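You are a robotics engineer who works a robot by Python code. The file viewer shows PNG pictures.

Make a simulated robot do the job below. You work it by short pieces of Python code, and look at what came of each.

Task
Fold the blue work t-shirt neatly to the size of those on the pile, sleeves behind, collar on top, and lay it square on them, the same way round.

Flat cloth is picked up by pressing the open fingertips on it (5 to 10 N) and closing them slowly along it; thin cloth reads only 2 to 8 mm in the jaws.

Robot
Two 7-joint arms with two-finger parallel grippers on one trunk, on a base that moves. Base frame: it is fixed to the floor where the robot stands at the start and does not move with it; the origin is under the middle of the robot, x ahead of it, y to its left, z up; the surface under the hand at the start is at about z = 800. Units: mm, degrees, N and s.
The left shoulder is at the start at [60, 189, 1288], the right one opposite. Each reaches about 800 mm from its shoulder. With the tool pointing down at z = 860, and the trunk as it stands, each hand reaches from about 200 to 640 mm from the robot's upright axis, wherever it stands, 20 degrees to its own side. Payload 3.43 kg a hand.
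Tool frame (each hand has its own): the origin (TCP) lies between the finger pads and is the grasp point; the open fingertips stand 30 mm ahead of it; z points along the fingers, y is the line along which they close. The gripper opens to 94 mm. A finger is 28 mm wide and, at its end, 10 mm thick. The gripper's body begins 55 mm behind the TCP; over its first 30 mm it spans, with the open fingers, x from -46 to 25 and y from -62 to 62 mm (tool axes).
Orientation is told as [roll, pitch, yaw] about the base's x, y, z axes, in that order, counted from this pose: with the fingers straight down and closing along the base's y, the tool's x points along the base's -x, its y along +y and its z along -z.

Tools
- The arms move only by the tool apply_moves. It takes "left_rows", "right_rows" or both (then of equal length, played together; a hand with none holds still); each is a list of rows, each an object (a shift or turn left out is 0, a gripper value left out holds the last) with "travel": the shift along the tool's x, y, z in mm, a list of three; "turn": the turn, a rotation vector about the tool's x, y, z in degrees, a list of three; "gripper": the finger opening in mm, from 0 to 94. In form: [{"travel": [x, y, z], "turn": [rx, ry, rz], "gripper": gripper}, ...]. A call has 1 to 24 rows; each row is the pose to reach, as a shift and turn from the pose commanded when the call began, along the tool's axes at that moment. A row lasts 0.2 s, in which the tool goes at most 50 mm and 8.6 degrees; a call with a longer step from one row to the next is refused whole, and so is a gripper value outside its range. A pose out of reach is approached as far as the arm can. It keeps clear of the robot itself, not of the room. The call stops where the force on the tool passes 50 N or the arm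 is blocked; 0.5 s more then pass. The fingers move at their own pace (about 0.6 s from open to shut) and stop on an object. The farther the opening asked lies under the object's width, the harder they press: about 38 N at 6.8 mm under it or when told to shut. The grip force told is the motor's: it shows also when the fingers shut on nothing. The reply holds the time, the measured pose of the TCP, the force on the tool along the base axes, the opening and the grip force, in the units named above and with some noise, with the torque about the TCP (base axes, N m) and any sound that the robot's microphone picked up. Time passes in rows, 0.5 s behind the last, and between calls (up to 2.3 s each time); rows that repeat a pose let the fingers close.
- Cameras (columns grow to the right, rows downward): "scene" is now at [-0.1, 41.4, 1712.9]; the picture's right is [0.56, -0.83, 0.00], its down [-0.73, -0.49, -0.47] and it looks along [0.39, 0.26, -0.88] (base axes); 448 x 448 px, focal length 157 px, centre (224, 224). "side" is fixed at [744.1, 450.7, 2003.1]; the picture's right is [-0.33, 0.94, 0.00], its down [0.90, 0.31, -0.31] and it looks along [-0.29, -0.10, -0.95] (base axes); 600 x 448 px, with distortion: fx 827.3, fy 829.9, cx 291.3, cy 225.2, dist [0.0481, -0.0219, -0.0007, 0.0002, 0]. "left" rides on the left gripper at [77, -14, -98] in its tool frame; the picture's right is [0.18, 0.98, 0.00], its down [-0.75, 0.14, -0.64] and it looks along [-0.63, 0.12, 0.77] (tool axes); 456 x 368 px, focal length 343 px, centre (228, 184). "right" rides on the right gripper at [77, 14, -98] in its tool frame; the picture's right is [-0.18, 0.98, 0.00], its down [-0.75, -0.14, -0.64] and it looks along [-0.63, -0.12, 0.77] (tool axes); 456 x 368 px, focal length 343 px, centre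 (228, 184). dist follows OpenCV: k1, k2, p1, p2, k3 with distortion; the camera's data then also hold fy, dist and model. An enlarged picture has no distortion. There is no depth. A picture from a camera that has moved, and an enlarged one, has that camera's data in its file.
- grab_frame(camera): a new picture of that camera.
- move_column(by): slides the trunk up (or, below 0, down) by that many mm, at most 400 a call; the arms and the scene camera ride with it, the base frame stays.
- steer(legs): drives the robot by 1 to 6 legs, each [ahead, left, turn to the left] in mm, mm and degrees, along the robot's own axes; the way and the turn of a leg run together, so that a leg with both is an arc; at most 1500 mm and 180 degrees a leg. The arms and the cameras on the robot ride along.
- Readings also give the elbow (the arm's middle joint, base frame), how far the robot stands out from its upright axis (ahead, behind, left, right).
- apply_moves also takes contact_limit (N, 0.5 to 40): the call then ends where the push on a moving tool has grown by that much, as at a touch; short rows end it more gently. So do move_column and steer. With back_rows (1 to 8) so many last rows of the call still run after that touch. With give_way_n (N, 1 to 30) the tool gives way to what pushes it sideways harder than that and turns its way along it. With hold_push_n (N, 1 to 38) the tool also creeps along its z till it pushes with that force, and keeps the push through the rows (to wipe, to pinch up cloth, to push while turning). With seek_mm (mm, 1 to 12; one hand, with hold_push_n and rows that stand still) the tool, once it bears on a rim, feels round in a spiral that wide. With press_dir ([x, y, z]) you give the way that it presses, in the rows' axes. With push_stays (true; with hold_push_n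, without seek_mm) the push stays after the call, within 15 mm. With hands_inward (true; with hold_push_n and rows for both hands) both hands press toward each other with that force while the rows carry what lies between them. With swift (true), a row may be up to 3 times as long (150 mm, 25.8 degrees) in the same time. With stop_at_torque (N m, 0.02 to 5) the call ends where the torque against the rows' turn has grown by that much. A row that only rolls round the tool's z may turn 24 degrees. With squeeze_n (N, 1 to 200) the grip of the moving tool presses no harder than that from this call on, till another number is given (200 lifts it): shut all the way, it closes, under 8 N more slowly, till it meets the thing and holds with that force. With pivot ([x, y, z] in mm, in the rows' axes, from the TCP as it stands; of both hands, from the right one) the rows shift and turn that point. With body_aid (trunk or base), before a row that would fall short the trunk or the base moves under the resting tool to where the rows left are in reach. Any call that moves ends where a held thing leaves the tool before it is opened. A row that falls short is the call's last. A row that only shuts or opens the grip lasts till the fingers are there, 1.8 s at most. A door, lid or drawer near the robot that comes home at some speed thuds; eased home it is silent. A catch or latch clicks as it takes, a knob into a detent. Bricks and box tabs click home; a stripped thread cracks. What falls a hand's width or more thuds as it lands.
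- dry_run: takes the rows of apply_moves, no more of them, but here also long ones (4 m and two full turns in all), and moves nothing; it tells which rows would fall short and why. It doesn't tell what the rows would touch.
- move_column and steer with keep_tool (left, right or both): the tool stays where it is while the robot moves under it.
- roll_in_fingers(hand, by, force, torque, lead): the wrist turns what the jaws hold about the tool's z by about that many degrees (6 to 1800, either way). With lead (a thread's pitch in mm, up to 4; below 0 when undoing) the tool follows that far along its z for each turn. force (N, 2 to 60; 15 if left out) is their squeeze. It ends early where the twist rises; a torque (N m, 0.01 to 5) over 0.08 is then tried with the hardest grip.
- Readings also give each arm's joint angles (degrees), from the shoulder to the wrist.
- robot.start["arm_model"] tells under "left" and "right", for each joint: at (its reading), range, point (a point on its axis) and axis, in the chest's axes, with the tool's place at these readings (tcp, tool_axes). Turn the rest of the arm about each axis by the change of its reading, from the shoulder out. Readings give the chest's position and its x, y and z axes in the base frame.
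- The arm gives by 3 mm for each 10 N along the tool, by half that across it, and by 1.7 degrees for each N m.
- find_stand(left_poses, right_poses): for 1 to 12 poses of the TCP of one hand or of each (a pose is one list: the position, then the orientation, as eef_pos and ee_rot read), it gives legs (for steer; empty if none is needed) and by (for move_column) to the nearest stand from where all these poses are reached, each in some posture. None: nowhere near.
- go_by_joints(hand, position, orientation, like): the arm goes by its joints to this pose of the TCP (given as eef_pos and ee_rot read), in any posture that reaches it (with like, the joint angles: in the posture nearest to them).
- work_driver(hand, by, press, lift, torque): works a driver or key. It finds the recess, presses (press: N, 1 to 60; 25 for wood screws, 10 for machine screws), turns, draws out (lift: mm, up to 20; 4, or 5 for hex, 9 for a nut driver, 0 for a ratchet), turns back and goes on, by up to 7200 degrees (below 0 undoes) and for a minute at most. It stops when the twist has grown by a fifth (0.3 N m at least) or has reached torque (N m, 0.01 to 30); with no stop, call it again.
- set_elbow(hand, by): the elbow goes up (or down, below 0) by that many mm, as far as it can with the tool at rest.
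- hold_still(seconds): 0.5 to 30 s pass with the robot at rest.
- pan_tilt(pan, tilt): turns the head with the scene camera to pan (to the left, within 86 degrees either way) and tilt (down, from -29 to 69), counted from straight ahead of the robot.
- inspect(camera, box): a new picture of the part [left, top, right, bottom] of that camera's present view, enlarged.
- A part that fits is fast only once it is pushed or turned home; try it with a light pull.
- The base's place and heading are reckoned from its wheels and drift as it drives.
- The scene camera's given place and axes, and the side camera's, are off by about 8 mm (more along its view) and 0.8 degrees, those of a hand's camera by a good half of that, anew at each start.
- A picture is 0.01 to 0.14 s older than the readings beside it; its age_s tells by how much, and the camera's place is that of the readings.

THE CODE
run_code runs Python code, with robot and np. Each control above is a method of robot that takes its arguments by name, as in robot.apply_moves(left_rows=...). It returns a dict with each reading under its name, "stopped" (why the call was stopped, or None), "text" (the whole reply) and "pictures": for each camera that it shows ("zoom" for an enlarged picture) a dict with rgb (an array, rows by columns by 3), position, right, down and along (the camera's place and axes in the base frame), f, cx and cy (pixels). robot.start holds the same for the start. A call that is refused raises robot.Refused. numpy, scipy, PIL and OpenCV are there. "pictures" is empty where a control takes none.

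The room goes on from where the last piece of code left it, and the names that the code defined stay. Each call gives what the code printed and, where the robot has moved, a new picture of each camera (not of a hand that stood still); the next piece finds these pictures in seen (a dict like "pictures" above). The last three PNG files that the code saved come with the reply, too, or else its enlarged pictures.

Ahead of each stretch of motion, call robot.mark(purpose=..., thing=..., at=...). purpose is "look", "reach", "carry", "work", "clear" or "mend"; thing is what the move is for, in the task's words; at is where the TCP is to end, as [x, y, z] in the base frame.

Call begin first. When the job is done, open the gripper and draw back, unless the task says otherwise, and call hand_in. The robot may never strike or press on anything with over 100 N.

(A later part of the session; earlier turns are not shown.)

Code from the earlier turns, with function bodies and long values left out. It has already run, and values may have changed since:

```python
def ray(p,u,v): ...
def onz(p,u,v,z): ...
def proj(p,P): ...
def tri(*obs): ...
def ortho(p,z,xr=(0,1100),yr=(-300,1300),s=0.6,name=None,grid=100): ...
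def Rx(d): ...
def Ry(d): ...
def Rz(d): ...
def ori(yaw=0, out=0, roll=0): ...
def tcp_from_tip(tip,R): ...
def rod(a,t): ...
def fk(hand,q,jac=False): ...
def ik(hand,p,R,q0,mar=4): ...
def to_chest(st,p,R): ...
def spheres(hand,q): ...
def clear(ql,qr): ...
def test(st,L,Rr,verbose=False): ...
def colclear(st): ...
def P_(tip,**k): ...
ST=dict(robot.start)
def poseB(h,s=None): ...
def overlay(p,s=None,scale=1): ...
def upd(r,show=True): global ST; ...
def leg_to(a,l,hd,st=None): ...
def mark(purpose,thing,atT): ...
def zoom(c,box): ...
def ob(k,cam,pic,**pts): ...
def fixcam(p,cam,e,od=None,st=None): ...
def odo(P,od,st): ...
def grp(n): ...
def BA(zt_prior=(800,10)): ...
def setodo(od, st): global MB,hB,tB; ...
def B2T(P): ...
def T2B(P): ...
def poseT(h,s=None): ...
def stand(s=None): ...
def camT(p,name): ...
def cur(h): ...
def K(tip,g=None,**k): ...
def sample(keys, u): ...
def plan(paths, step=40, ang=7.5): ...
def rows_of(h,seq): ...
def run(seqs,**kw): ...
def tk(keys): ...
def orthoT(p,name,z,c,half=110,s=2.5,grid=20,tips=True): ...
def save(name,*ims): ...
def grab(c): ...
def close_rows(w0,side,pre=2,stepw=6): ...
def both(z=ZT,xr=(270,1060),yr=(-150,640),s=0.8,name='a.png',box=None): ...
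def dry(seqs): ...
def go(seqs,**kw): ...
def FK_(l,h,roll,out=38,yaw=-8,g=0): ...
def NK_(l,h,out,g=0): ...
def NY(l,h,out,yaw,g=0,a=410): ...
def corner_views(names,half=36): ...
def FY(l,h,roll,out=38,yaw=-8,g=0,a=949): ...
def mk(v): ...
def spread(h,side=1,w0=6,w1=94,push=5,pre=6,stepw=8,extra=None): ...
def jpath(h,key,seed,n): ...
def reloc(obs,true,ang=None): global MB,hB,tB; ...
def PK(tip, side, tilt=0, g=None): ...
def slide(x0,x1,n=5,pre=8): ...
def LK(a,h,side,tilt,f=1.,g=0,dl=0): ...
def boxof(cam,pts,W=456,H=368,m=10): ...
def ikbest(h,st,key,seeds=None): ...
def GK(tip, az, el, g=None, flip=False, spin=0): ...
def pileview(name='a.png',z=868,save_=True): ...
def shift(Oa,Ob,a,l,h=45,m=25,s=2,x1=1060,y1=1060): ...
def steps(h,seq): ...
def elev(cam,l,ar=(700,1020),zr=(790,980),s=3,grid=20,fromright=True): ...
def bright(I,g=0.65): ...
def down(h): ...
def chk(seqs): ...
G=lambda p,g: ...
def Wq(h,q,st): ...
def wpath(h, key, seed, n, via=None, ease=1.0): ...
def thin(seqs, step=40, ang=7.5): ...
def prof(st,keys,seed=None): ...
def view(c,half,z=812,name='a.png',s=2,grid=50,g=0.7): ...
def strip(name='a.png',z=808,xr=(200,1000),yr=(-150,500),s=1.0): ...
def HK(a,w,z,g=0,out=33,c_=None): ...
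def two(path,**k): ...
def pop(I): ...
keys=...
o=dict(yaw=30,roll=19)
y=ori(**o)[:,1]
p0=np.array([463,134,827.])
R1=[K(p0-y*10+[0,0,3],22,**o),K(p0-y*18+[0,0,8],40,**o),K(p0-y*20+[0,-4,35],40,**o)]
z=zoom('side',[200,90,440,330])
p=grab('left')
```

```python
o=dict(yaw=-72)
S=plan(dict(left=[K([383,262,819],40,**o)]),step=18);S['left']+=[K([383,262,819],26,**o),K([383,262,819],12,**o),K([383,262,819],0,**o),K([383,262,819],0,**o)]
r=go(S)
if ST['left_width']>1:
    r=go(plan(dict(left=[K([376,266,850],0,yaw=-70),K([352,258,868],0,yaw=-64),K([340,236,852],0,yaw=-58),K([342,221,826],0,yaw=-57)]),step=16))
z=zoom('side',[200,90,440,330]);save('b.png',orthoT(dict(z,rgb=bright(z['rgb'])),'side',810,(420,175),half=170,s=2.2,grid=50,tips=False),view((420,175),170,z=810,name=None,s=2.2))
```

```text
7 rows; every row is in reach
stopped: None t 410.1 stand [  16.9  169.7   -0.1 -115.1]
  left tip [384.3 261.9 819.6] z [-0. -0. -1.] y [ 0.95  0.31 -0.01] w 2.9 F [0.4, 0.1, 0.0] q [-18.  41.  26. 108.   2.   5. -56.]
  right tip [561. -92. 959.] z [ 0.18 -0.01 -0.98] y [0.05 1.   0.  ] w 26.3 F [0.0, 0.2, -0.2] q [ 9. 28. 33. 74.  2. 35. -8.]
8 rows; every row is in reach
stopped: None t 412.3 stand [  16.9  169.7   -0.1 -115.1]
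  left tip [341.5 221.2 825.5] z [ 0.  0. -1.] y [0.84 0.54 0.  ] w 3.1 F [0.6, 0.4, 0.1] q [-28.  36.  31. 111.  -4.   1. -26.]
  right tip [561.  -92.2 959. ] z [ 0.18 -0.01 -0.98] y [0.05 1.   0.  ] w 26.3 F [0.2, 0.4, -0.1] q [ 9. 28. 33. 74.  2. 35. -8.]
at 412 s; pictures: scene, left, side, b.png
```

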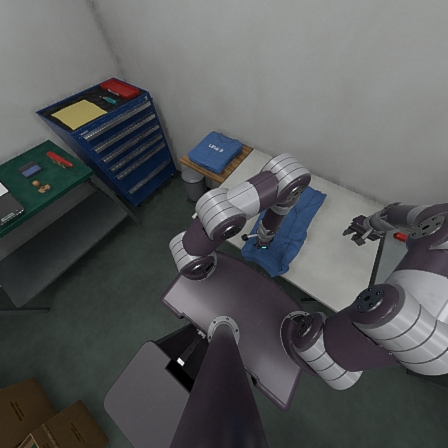

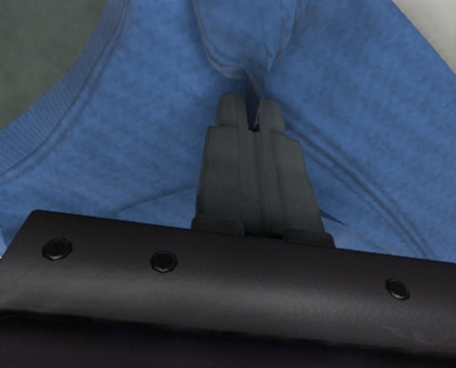

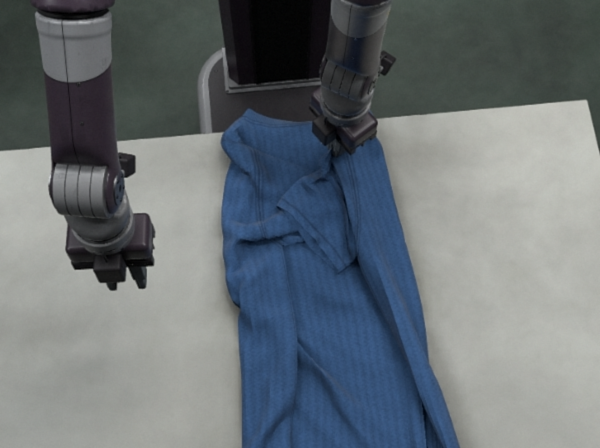

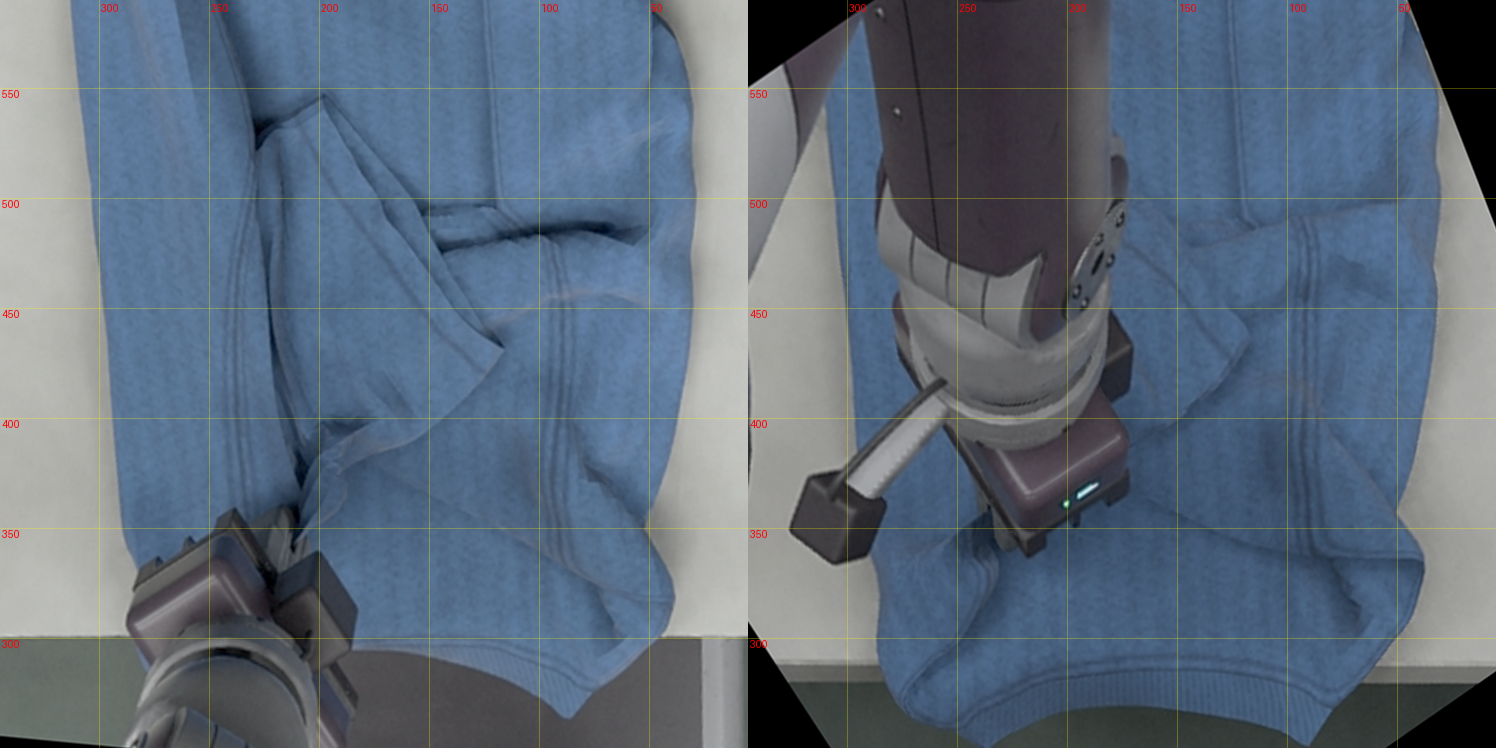

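```python
mark('mend','blue work t-shirt (let go of the left shoulder)',[620,400,990])
o=dict(yaw=-57)
R1=[K([346,230,826],0,**o),K([348,236,826],18,**o),K([352,239,828],34,**o),K([352,240,860],34,**o)]
r=go(dict(left=R1+plan(dict(left=[K([400,280,915],34,yaw=-45,out=2),K([600,410,965],34,yaw=0,out=16)]))['left']))
strip(s=1.0,yr=(-50,450));z=zoom('side',[200,90,440,330]);save('b.png',orthoT(dict(z,rgb=bright(z['rgb'])),'side',810,(420,175),half=170,s=2.2,grid=50,tips=False),view((420,175),170,z=810,name=None,s=2.2))
```

```text
15 rows; every row is in reach
stopped: None t 415.9 stand [  16.9  169.7   -0.1 -113.4]
  left tip [600.1 411.3 965. ] z [ 0.27  0.   -0.96] y [-0.  1.  0.] w 34.2 F [0.2, 0.0, 0.0] q [ 6. 41. 10. 86.  3. 27. -9.]
  right tip [561.5 -91.4 959.1] z [ 0.18 -0.01 -0.98] y [0.05 1.   0.  ] w 26.3 F [0.0, 0.2, -0.1] q [ 9. 27. 35. 72.  2. 35. -8.]
at 416 s; pictures: scene, left, side, a.png, b.png
```

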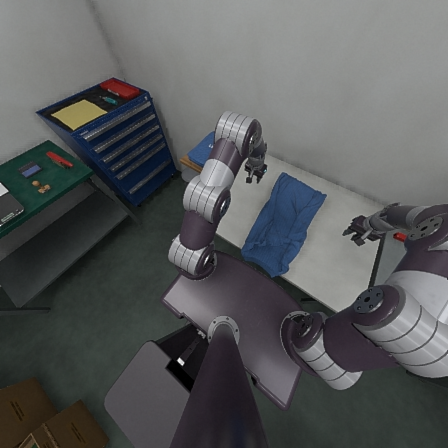

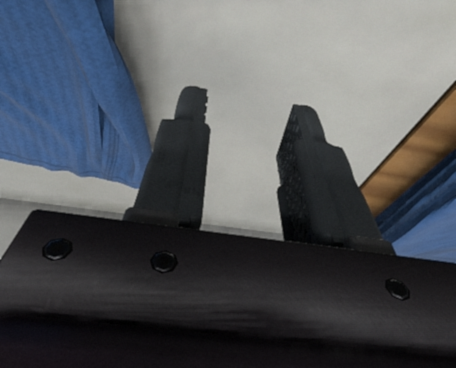

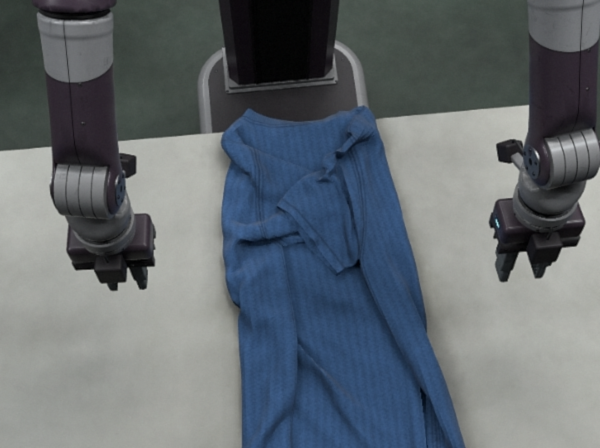

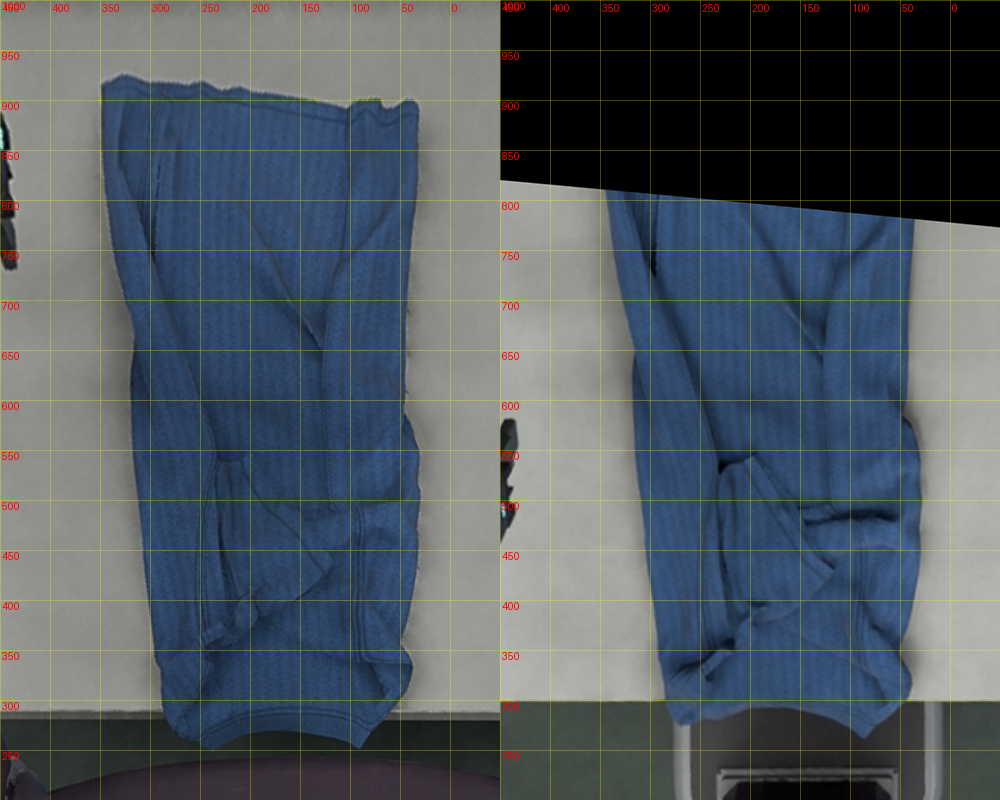

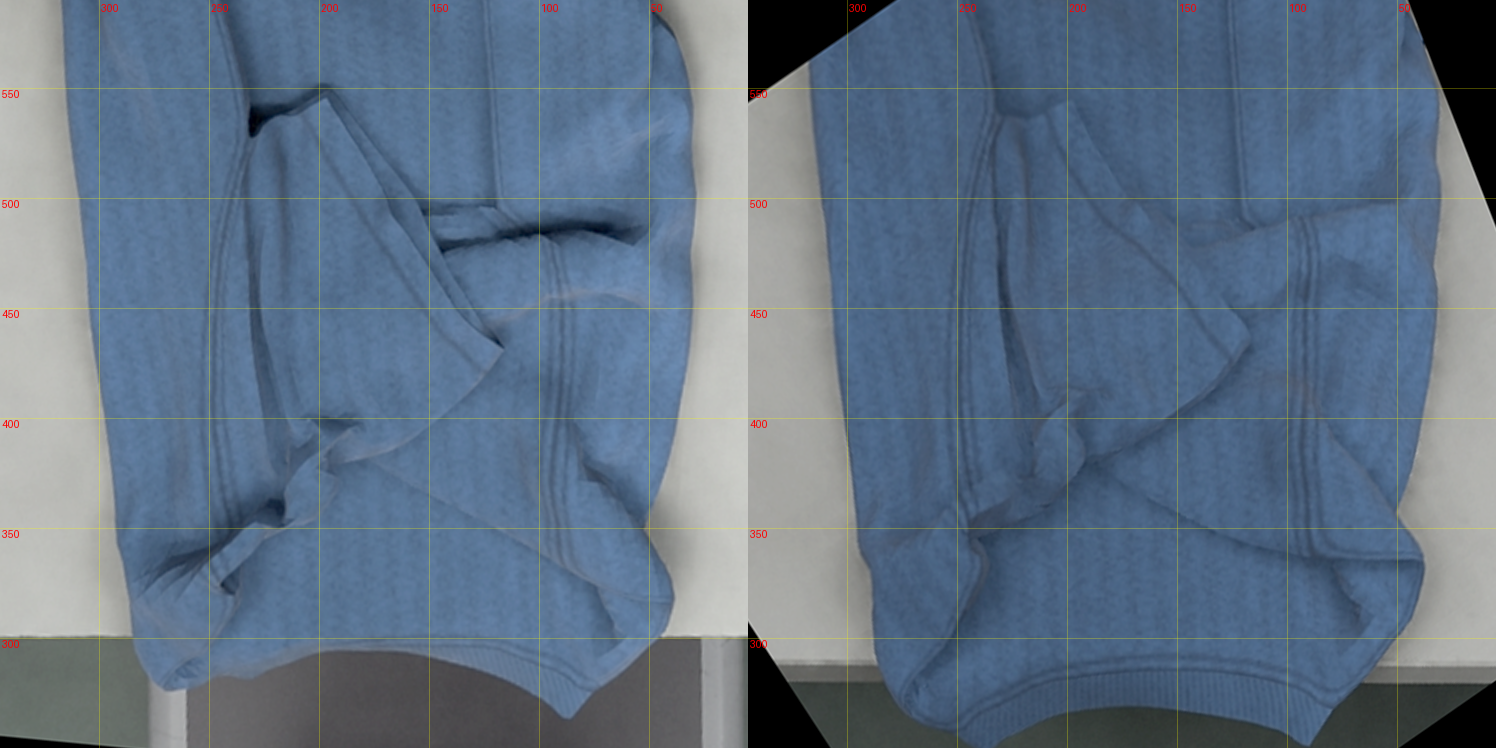

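```python
mark('mend','blue work t-shirt (hem flaps)',[835,76,905])
OL=dict(yaw=-4,out=30);OR=dict(yaw=7,out=30)
r=go(plan(dict(left=[K([690,310,880],30,**OL)],right=[K([668,76,880],30,**OR)])))
r=upd(robot.steer(legs=[leg_to(200,170,0)]))
p=grab('left');q=grab('right')
save('a.png',orthoT(dict(p,rgb=bright(p['rgb'])),'left',810,(900,310),half=60,s=4,tips=False),orthoT(dict(q,rgb=bright(q['rgb'])),'right',810,(880,76),half=60,s=4,tips=False))
save('b.png',bright(p['rgb']),bright(q['rgb']))
```

```text
6 rows; every row is in reach
stopped: None t 418.2 stand [  16.9  169.7   -0.1 -113.4]
  left tip [689.3 309.6 880.1] z [ 0.5  -0.03 -0.87] y [ 0.07  1.   -0.  ] w 31.1 F [0.3, 0.2, 0.2] q [-5. 60. 11. 70. -3.  9.  4.]
  right tip [667.4  76.7 879.7] z [ 0.49  0.07 -0.87] y [-0.13  0.99  0.01] w 29.3 F [-0.1, 0.5, -0.7] q [-9. 47. 36. 57. -4. 10.  6.]
stopped: None t 420.4 stand [ 198.   172.2    0.1 -113.8]
  left tip [872.6 309.3 880.5] z [ 0.5  -0.04 -0.87] y [ 0.07  1.   -0.  ] w 31.1 F [0.3, 0.0, 0.2] q [-5. 60. 11. 71. -3.  9.  4.]
  right tip [850.6  76.5 880.2] z [ 0.49  0.07 -0.87] y [-0.12  0.99  0.01] w 29.3 F [0.2, 0.6, -0.3] q [-9. 47. 36. 57. -4. 10.  6.]
at 420 s; pictures: scene, right, left, side, a.png, b.png
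```

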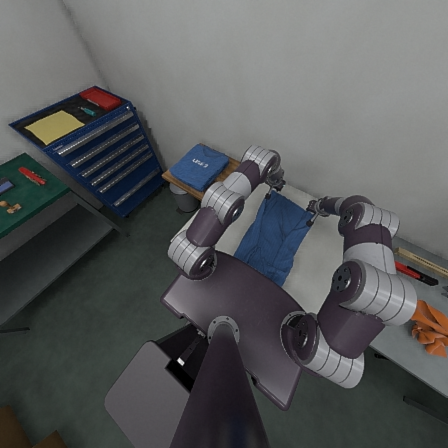

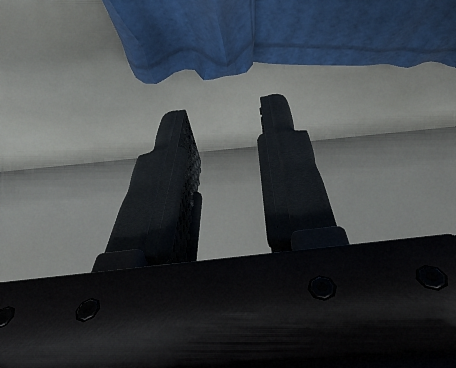

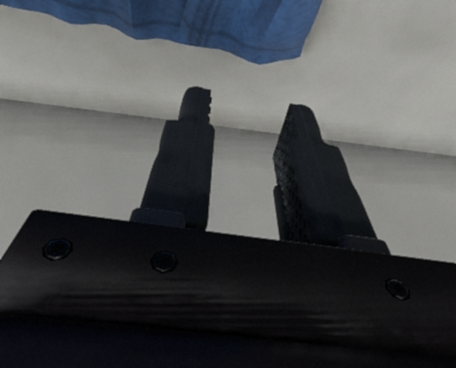

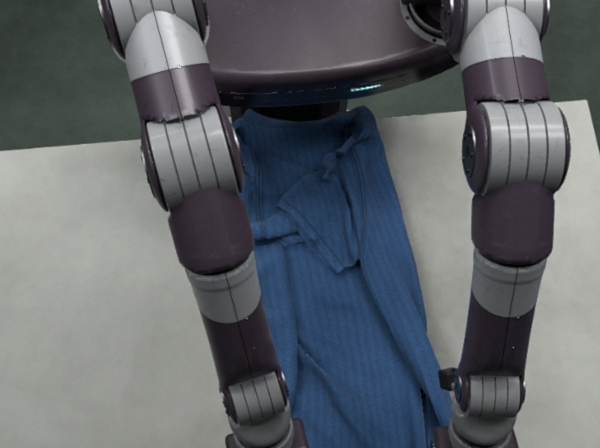

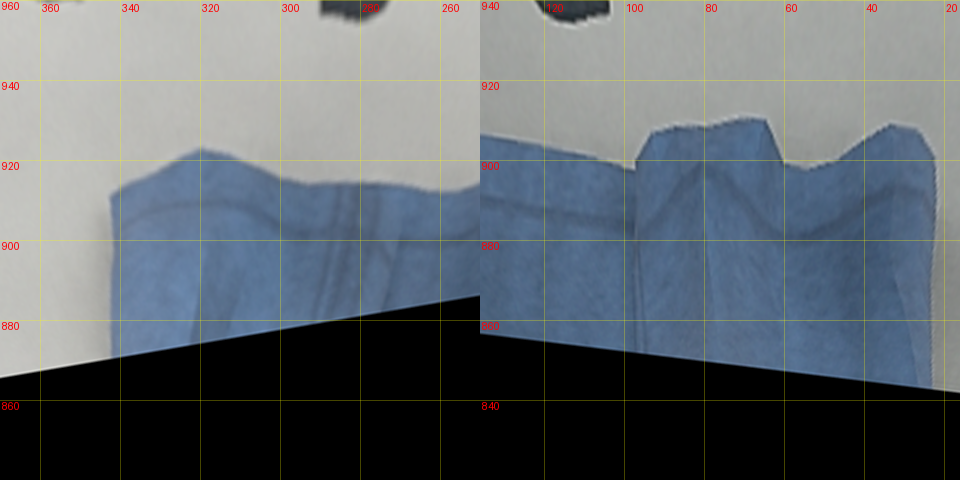

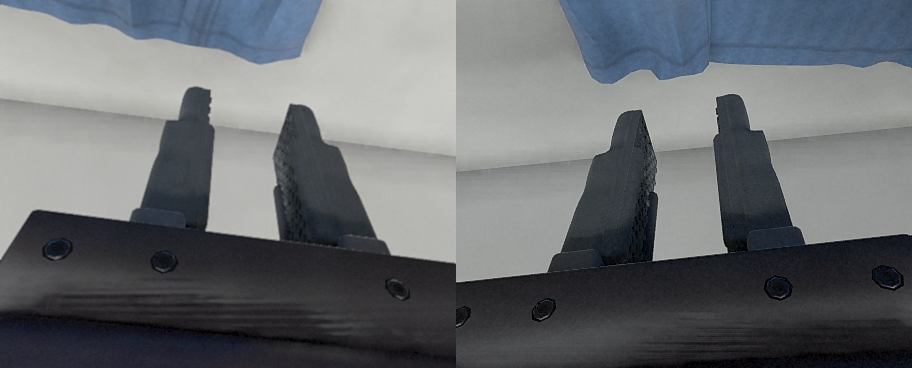

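```python
mark('mend','blue work t-shirt (hem flaps in to 277 mm)',[900,72,845])
r=go(plan(dict(left=[K([893,300,845],30,**OL),K([901,298,816],30,**OL)],right=[K([874,72,845],30,**OR),K([884,71,819],30,**OR)]),step=18))
r=upd(robot.apply_moves(left_rows=close_rows(30,1,pre=6),right_rows=close_rows(30,-1,pre=6),hold_push_n=3))
if min(ST['left_width'],ST['right_width'])>1:
    r=go(plan(dict(left=[K([903,313,845],0,**OL),K([908,305,868],0,**OL)],right=[K([892,52,845],0,**OR),K([910,42,858],0,**OR)]),step=14))
save('a.png',view((720,170),240,z=808,name=None,s=1.7));save('b.png',bright(grab('left')['rgb']),bright(grab('right')['rgb']))
```

```text
5 rows; every row is in reach
stopped: None t 422.8 stand [ 198.   172.2    0.1 -113.8]
  left tip [901.5 298.3 816.2] z [ 0.5  -0.03 -0.87] y [0.07 1.   0.  ] w 30.2 F [0.2, -0.1, 0.1] q [-6. 76.  7. 54. -6. 12.  7.]
  right tip [884.   71.4 819.2] z [ 0.49  0.06 -0.87] y [-0.12  0.99 -0.  ] w 29.3 F [0.5, 0.5, -0.6] q [-8. 65. 28. 43. -3. 13.  4.]
stopped: None t 425.4 stand [ 198.   172.2    0.1 -113.8]
  left tip [906.4 310.4 808.7] z [ 0.5  -0.03 -0.87] y [0.07 1.   0.  ] w 2.5 F [0.7, -1.2, 2.1] q [-4. 79.  6. 52. -1. 14.  2.]
  right tip [889.4  59.8 813.8] z [ 0.5   0.06 -0.87] y [-0.13  0.99  0.  ] w 4.0 F [-0.9, 2.2, 3.5] q [-7. 67. 27. 42.  1. 14. -1.]
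5 rows; every row is in reach
stopped: None t 426.9 stand [ 198.   172.2    0.1 -113.7]
  left tip [908.6 305.1 867.9] z [ 0.5  -0.03 -0.87] y [0.07 1.   0.  ] w 2.5 F [-0.1, -0.2, -0.2] q [-5. 70.  6. 58. -2. 16.  3.]
  right tip [909.5  40.8 855.8] z [ 0.49  0.06 -0.87] y [-0.12  0.99  0.  ] w 4.0 F [-0.1, 0.7, -0.6] q [-5. 65. 24. 41.  3. 20. -4.]
at 427 s; pictures: scene, right, left, side, a.png, b.png
```

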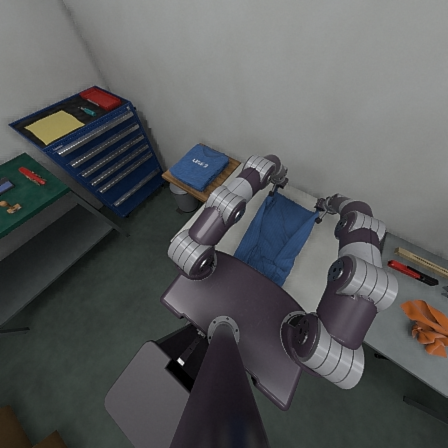

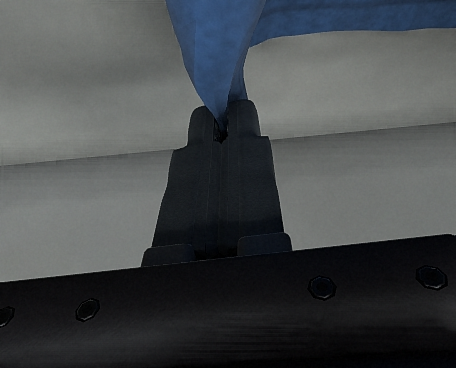

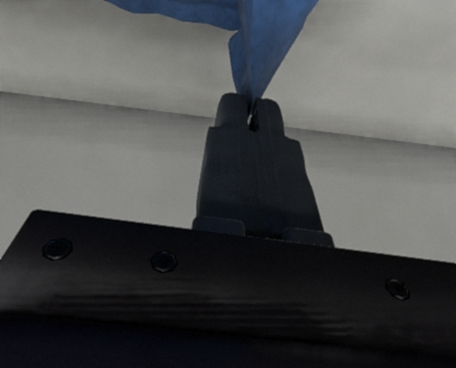

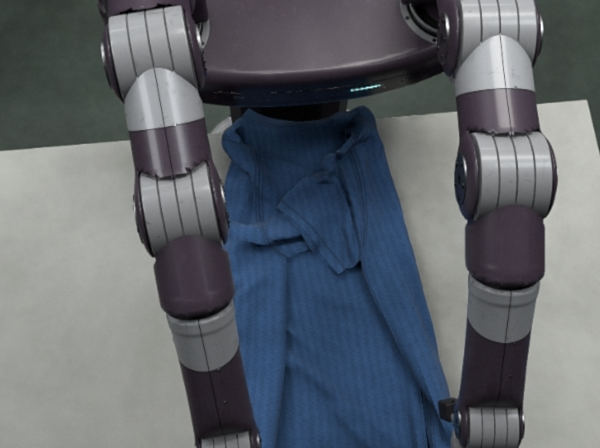

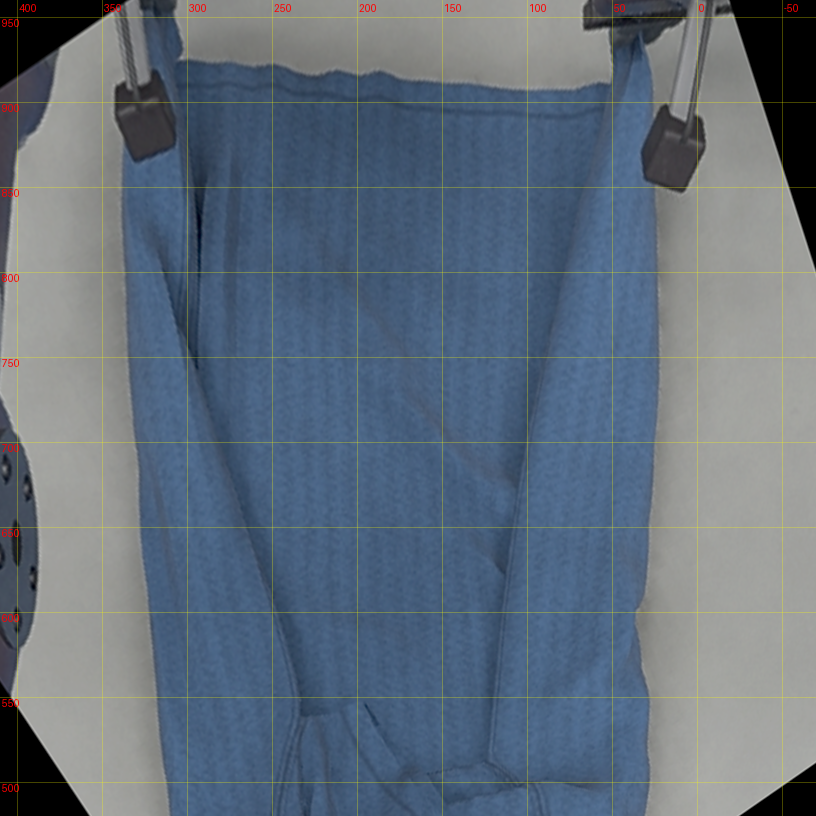

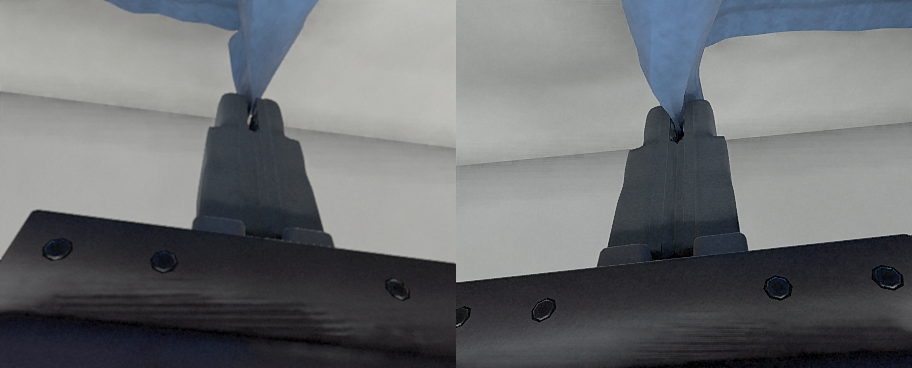

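```python
keys=dict(left=[K([906,288,903],0,**OL),K([908,260,900],0,yaw=-6,out=30),K([912,249,864],0,yaw=-7,out=30),K([914,247,820],0,yaw=-7,out=30)],right=[K([918,45,858],0,**OR),K([924,55,854],0,**OR),K([926,68,840],0,**OR),K([926,73,821],0,**OR)])
r=go(plan(keys,step=14))
save('a.png',view((720,170),240,z=808,name=None,s=1.7));save('b.png',bright(grab('left')['rgb']),bright(grab('right')['rgb']))
```

```text
12 rows; every row is in reach
stopped: None t 430.1 stand [ 198.   172.2    0.1 -113.7]
  left tip [914.3 246.8 819.5] z [ 0.5  -0.07 -0.86] y [ 0.12  0.99 -0.  ] w 2.5 F [0.0, 0.0, 0.2] q [-10.  81.   5.  47.  -5.  18.   8.]
  right tip [926.5  73.3 821.3] z [ 0.5   0.06 -0.87] y [-0.12  0.99 -0.  ] w 4.0 F [-0.4, 0.5, -0.3] q [-8. 80. 15. 30. -2. 25.  2.]
at 430 s; pictures: scene, right, left, side, a.png, b.png
```

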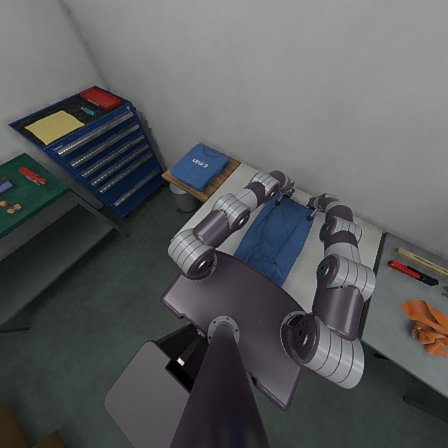

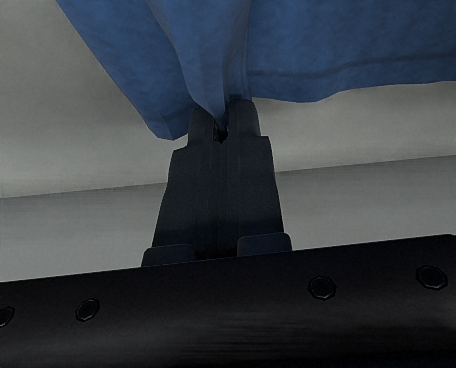

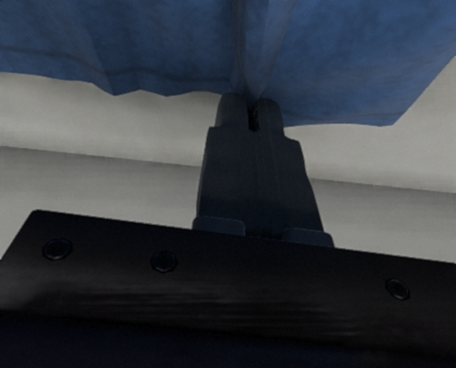

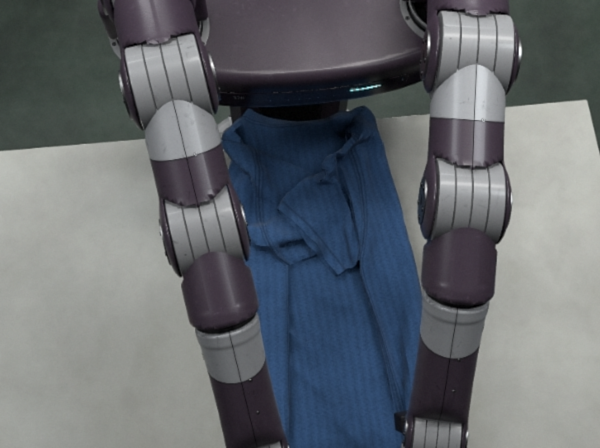

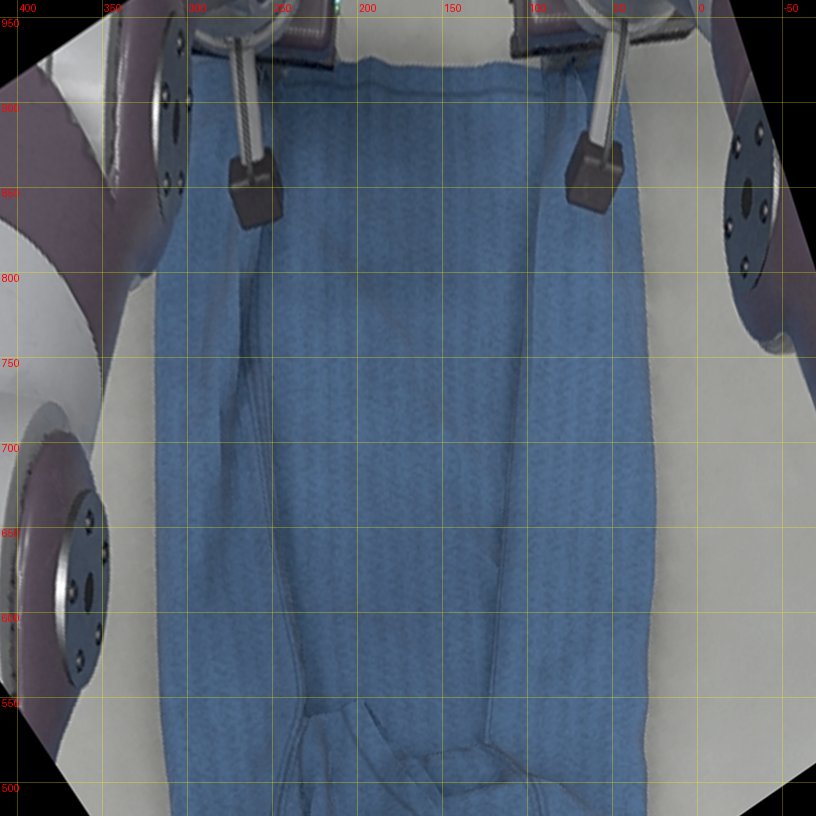

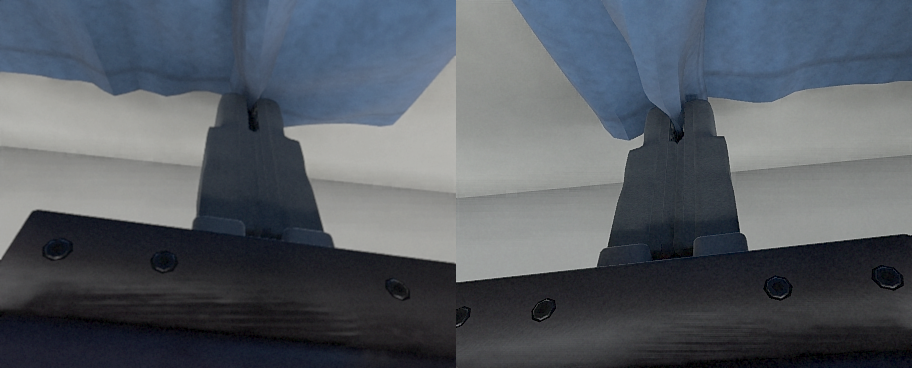

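```python
mark('mend','blue work t-shirt (left cuff, to draw that side in)',[505,180,900])
R1=[K([926,79,821],16,**OR),K([926,86,821],30,**OR),K([921,86,845],30,**OR)]
k=K([510,180,870],32,yaw=25,out=0)
r=go(dict(right=R1))
S=thin(dict(right=wpath('right',k,[-28,30,30,100,0,20,0],40,via=[[860,80,930],[560,150,930]])),step=42,ang=7)
print(chk(S));r=go(S)
p=grab('right');z=zoom('side',[240,130,420,310])
save('a.png',orthoT(dict(p,rgb=bright(p['rgb'])),'right',815,(500,180),half=90,s=3),orthoT(dict(z,rgb=bright(z['rgb'])),'side',815,(480,180),half=110,s=2.5))
save('b.png',view((720,170),240,z=808,name=None,s=1.5))
```

```text
3 rows; every row is in reach
stopped: None t 431.5 stand [ 198.   172.2    0.1 -113.8]
  left tip [914.1 246.9 819.8] z [ 0.5  -0.06 -0.86] y [ 0.12  0.99 -0.  ] w 2.5 F [0.1, -0.4, 0.1] q [-10.  81.   5.  47.  -5.  18.   8.]
  right tip [920.4  86.2 845.4] z [ 0.5   0.06 -0.87] y [-0.13  0.99 -0.  ] w 29.9 F [0.2, 0.9, -0.3] q [-9. 73. 18. 35. -3. 24.  4.]
right [-38.  27.  34. 106.  -0.  13.  13.] 0.2
[40, 45, 55, 52, 58, 61, 74, 71, 65, 58, 50]
11 rows; every row is in reach
stopped: None t 434.2 stand [ 198.   172.2    0.1 -113.7]
  left tip [914.3 247.  819.3] z [ 0.5  -0.06 -0.86] y [ 0.12  0.99 -0.  ] w 2.5 F [0.1, -0.1, 0.0] q [-10.  81.   4.  46.  -5.  18.   8.]
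  right tip [510.4 179.7 870.6] z [-0.  0. -1.] y [-0.42  0.91  0.  ] w 32.9 F [-0.2, 0.0, -0.1] q [-38.  17.  50.  96.   1.  16.  12.]
at 434 s; pictures: scene, right, side, a.png, b.png
```

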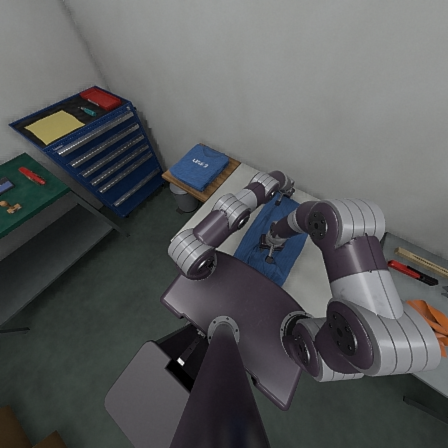

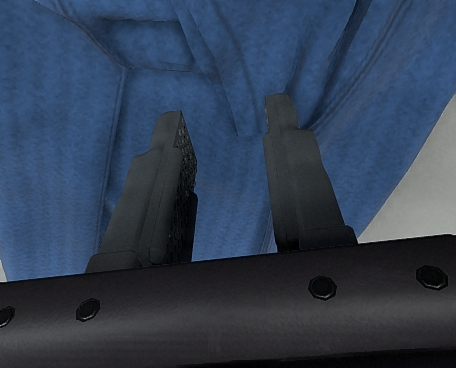

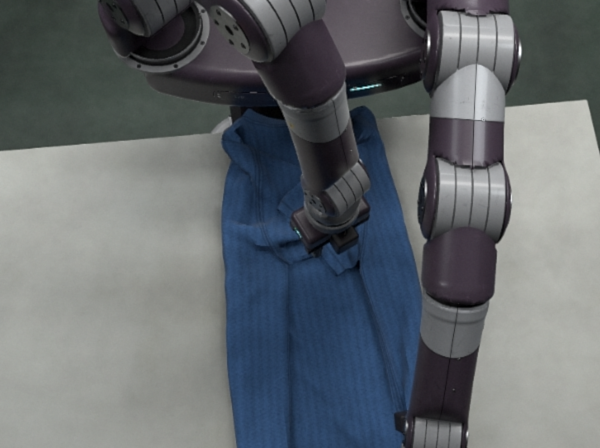

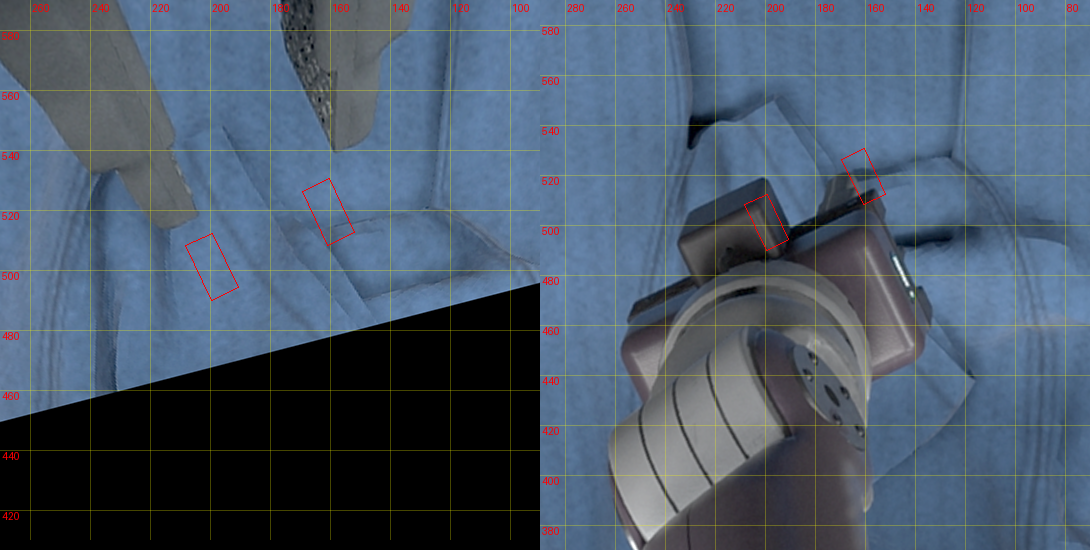

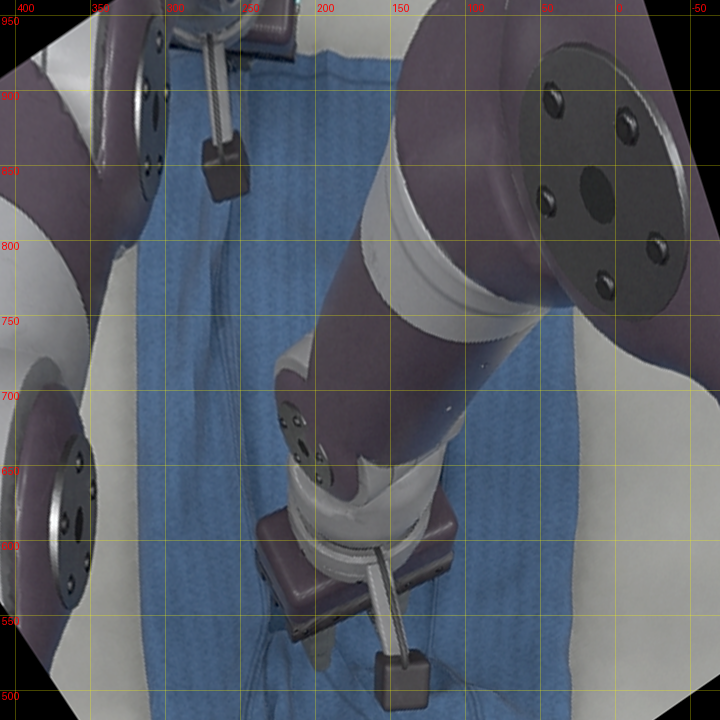

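```python
o=dict(yaw=34)
r=go(plan(dict(right=[K([512,204,845],28,**o),K([513,205,815],28,**o)]),step=18))
r=upd(robot.apply_moves(right_rows=close_rows(28,0,pre=5),hold_push_n=2.5))
if ST['right_width']>1:
    r=go(plan(dict(right=[K([514,208,846],0,**o),K([520,186,848],0,**o),K([524,168,824],0,**o)]),step=12))
z=zoom('side',[200,90,480,448]);save('a.png',orthoT(dict(z,rgb=bright(z['rgb'])),'side',810,(540,175),half=250,s=1.6,grid=50,tips=False),view((720,170),240,z=808,name=None,s=1.6))
```

```text
4 rows; every row is in reach
stopped: None t 435.4 stand [ 198.   172.2    0.1 -113.6]
  left tip [914.2 247.5 819.3] z [ 0.5  -0.06 -0.86] y [ 0.12  0.99 -0.  ] w 2.5 F [0.4, 0.2, 0.2] q [-10.  81.   4.  46.  -5.  18.   8.]
  right tip [513.9 206.2 814.6] z [-0.  0. -1.] y [-0.55  0.83  0.  ] w 27.9 F [-0.1, -0.1, 0.0] q [-41.  29.  51.  87.   0.  13.   7.]
stopped: None t 438.7 stand [ 198.   172.2    0.1 -113.6]
  left tip [913.9 247.4 819.5] z [ 0.5  -0.06 -0.86] y [ 0.12  0.99 -0.  ] w 2.5 F [0.3, -0.2, 0.0] q [-10.  81.   4.  46.  -5.  18.   8.]
  right tip [512.7 205.8 807.8] z [ 0.  0. -1.] y [-0.56  0.83  0.  ] w 1.8 F [-0.4, -0.1, 2.0] q [-42.  30.  51.  86.  -1.  12.   8.]
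9 rows; every row is in reach
stopped: None t 440.9 stand [ 198.   172.2    0.1 -113.6]
  left tip [914.  247.2 819.5] z [ 0.5  -0.06 -0.86] y [ 0.12  0.99 -0.  ] w 2.5 F [0.2, 0.0, 0.2] q [-10.  81.   4.  46.  -5.  18.   8.]
  right tip [524.1 167.4 822.4] z [ 0.  0. -1.] y [-0.55  0.83  0.  ] w 1.8 F [-0.3, 0.2, 0.2] q [-35.  26.  52.  91.  -1.  11.   2.]
at 441 s; pictures: scene, right, side, a.png
```

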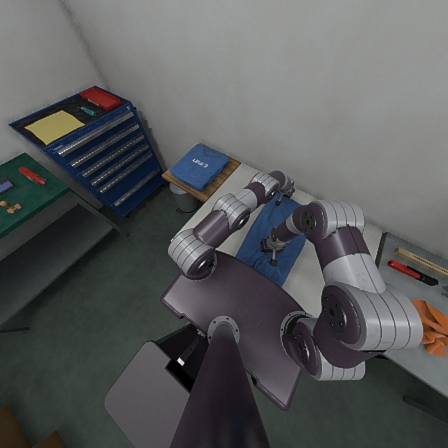

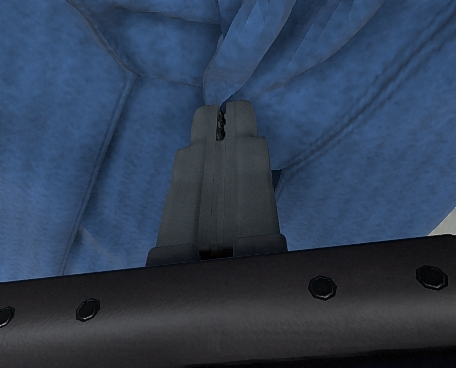

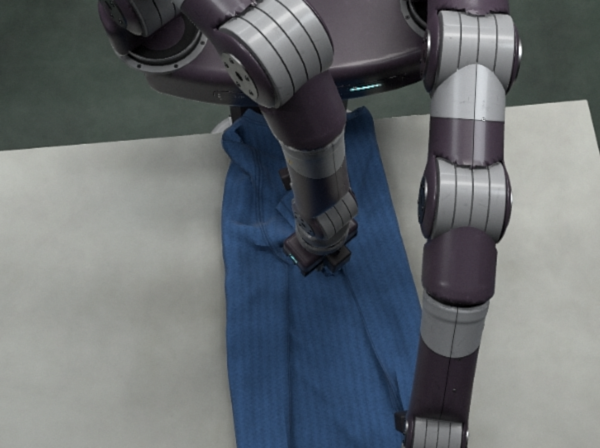

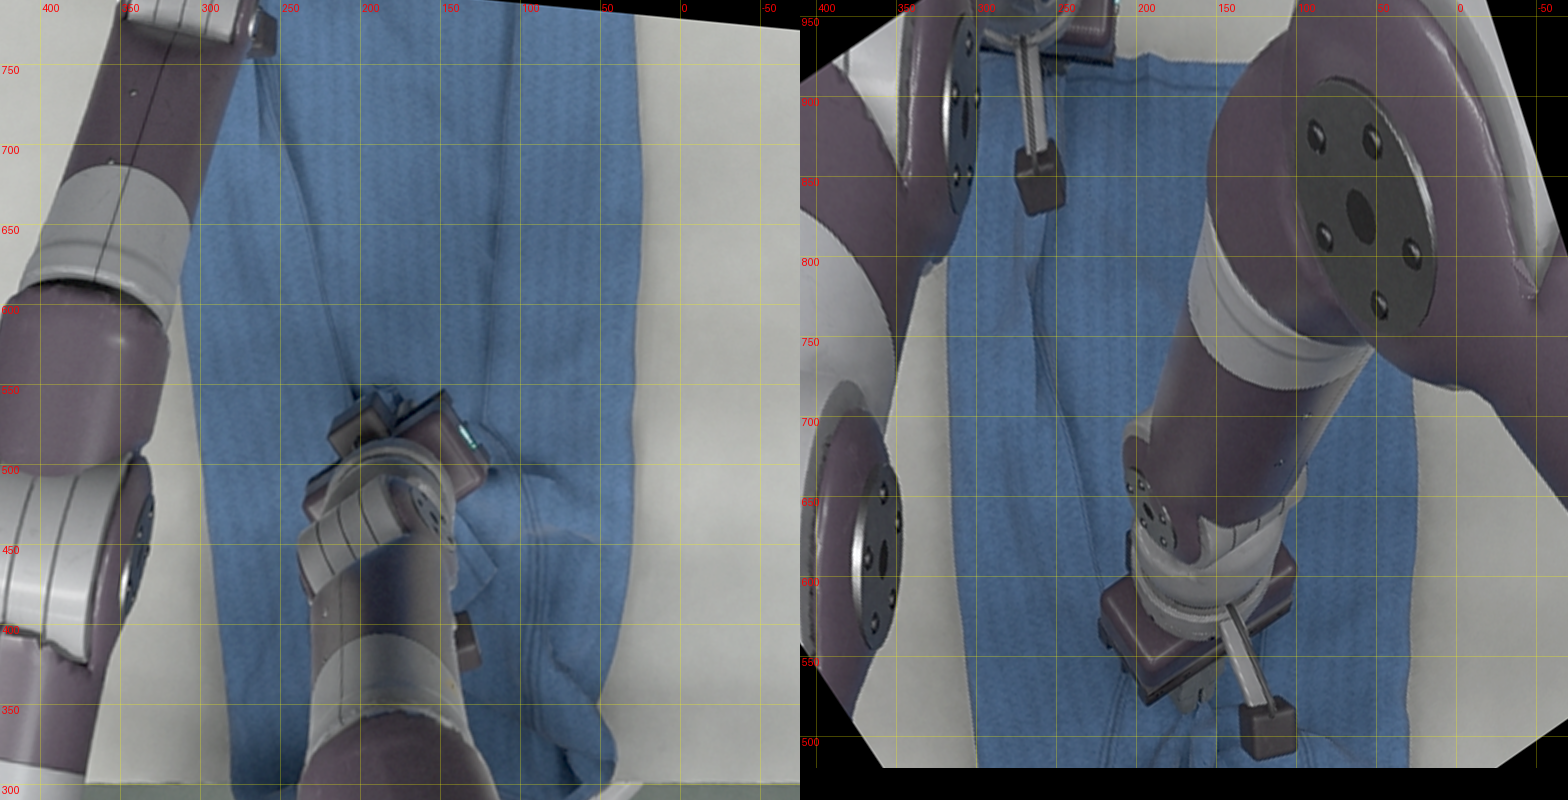

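```python
oL=dict(yaw=-7,out=30);o=dict(yaw=34)
r=go(plan(dict(left=[K([918,242,842],0,**oL),K([924,236,838],0,**oL),K([920,240,819],0,**oL)]),step=10))
mark('mend','blue work t-shirt (let go of the flaps)',[800,-20,960])
S=dict(left=[K([920,234,819],16,**oL),K([920,227,819],30,**oL),K([915,227,845],30,**oL)],right=[K([528,162,823],16,**o),K([531,157,824],28,**o),K([531,157,855],28,**o)])
r=go(S)
r=go(plan(dict(left=[K([895,255,890],36,yaw=-15,out=30),K([825,350,915],46,yaw=-58,out=30)],right=[K([580,125,905],34,yaw=38,out=6),K([825,-20,915],46,yaw=58,out=30)])))
strip(s=1.1,yr=(-50,450))
```

```text
6 rows; every row is in reach
stopped: None t 442.6 stand [ 198.   172.2    0.1 -113.6]
  left tip [919.6 240.  818.7] z [ 0.5  -0.06 -0.87] y [0.12 0.99 0.  ] w 2.5 F [0.1, 0.0, 0.3] q [-11.  84.   3.  42.  -6.  21.  10.]
  right tip [523.9 167.7 822.6] z [ 0. -0. -1.] y [-0.56  0.83 -0.  ] w 1.8 F [-0.4, 0.3, 0.1] q [-35.  26.  52.  91.  -1.  11.   2.]
3 rows; every row is in reach
stopped: None t 444.4 stand [ 198.   172.2    0.1 -113.5]
  left tip [915.  227.  845.9] z [ 0.5  -0.06 -0.87] y [0.13 0.99 0.  ] w 29.5 F [0.0, 0.0, 0.3] q [-12.  78.   4.  47.  -7.  21.  11.]
  right tip [531.7 157.2 854.7] z [-0. -0. -1.] y [-0.56  0.83  0.  ] w 27.7 F [0.1, 0.0, 0.0] q [-33.  21.  50.  94.  -0.  15.  -1.]
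10 rows; every row is in reach
stopped: None t 447.5 stand [ 198.   172.2    0.1 -113.5]
  left tip [826.  349.5 915.1] z [ 0.27 -0.43 -0.86] y [ 0.85  0.53 -0.  ] w 45.5 F [0.2, -0.1, 0.0] q [ 10.  51.  24.  57.  43.  43. -99.]
  right tip [825.1 -20.3 915.6] z [ 0.27  0.43 -0.86] y [-0.85  0.53  0.  ] w 45.7 F [-0.1, 0.3, -0.3] q [ 12.  47.  39.  42.  40.  48. -96.]
at 447 s; pictures: scene, right, left, side, a.png
```

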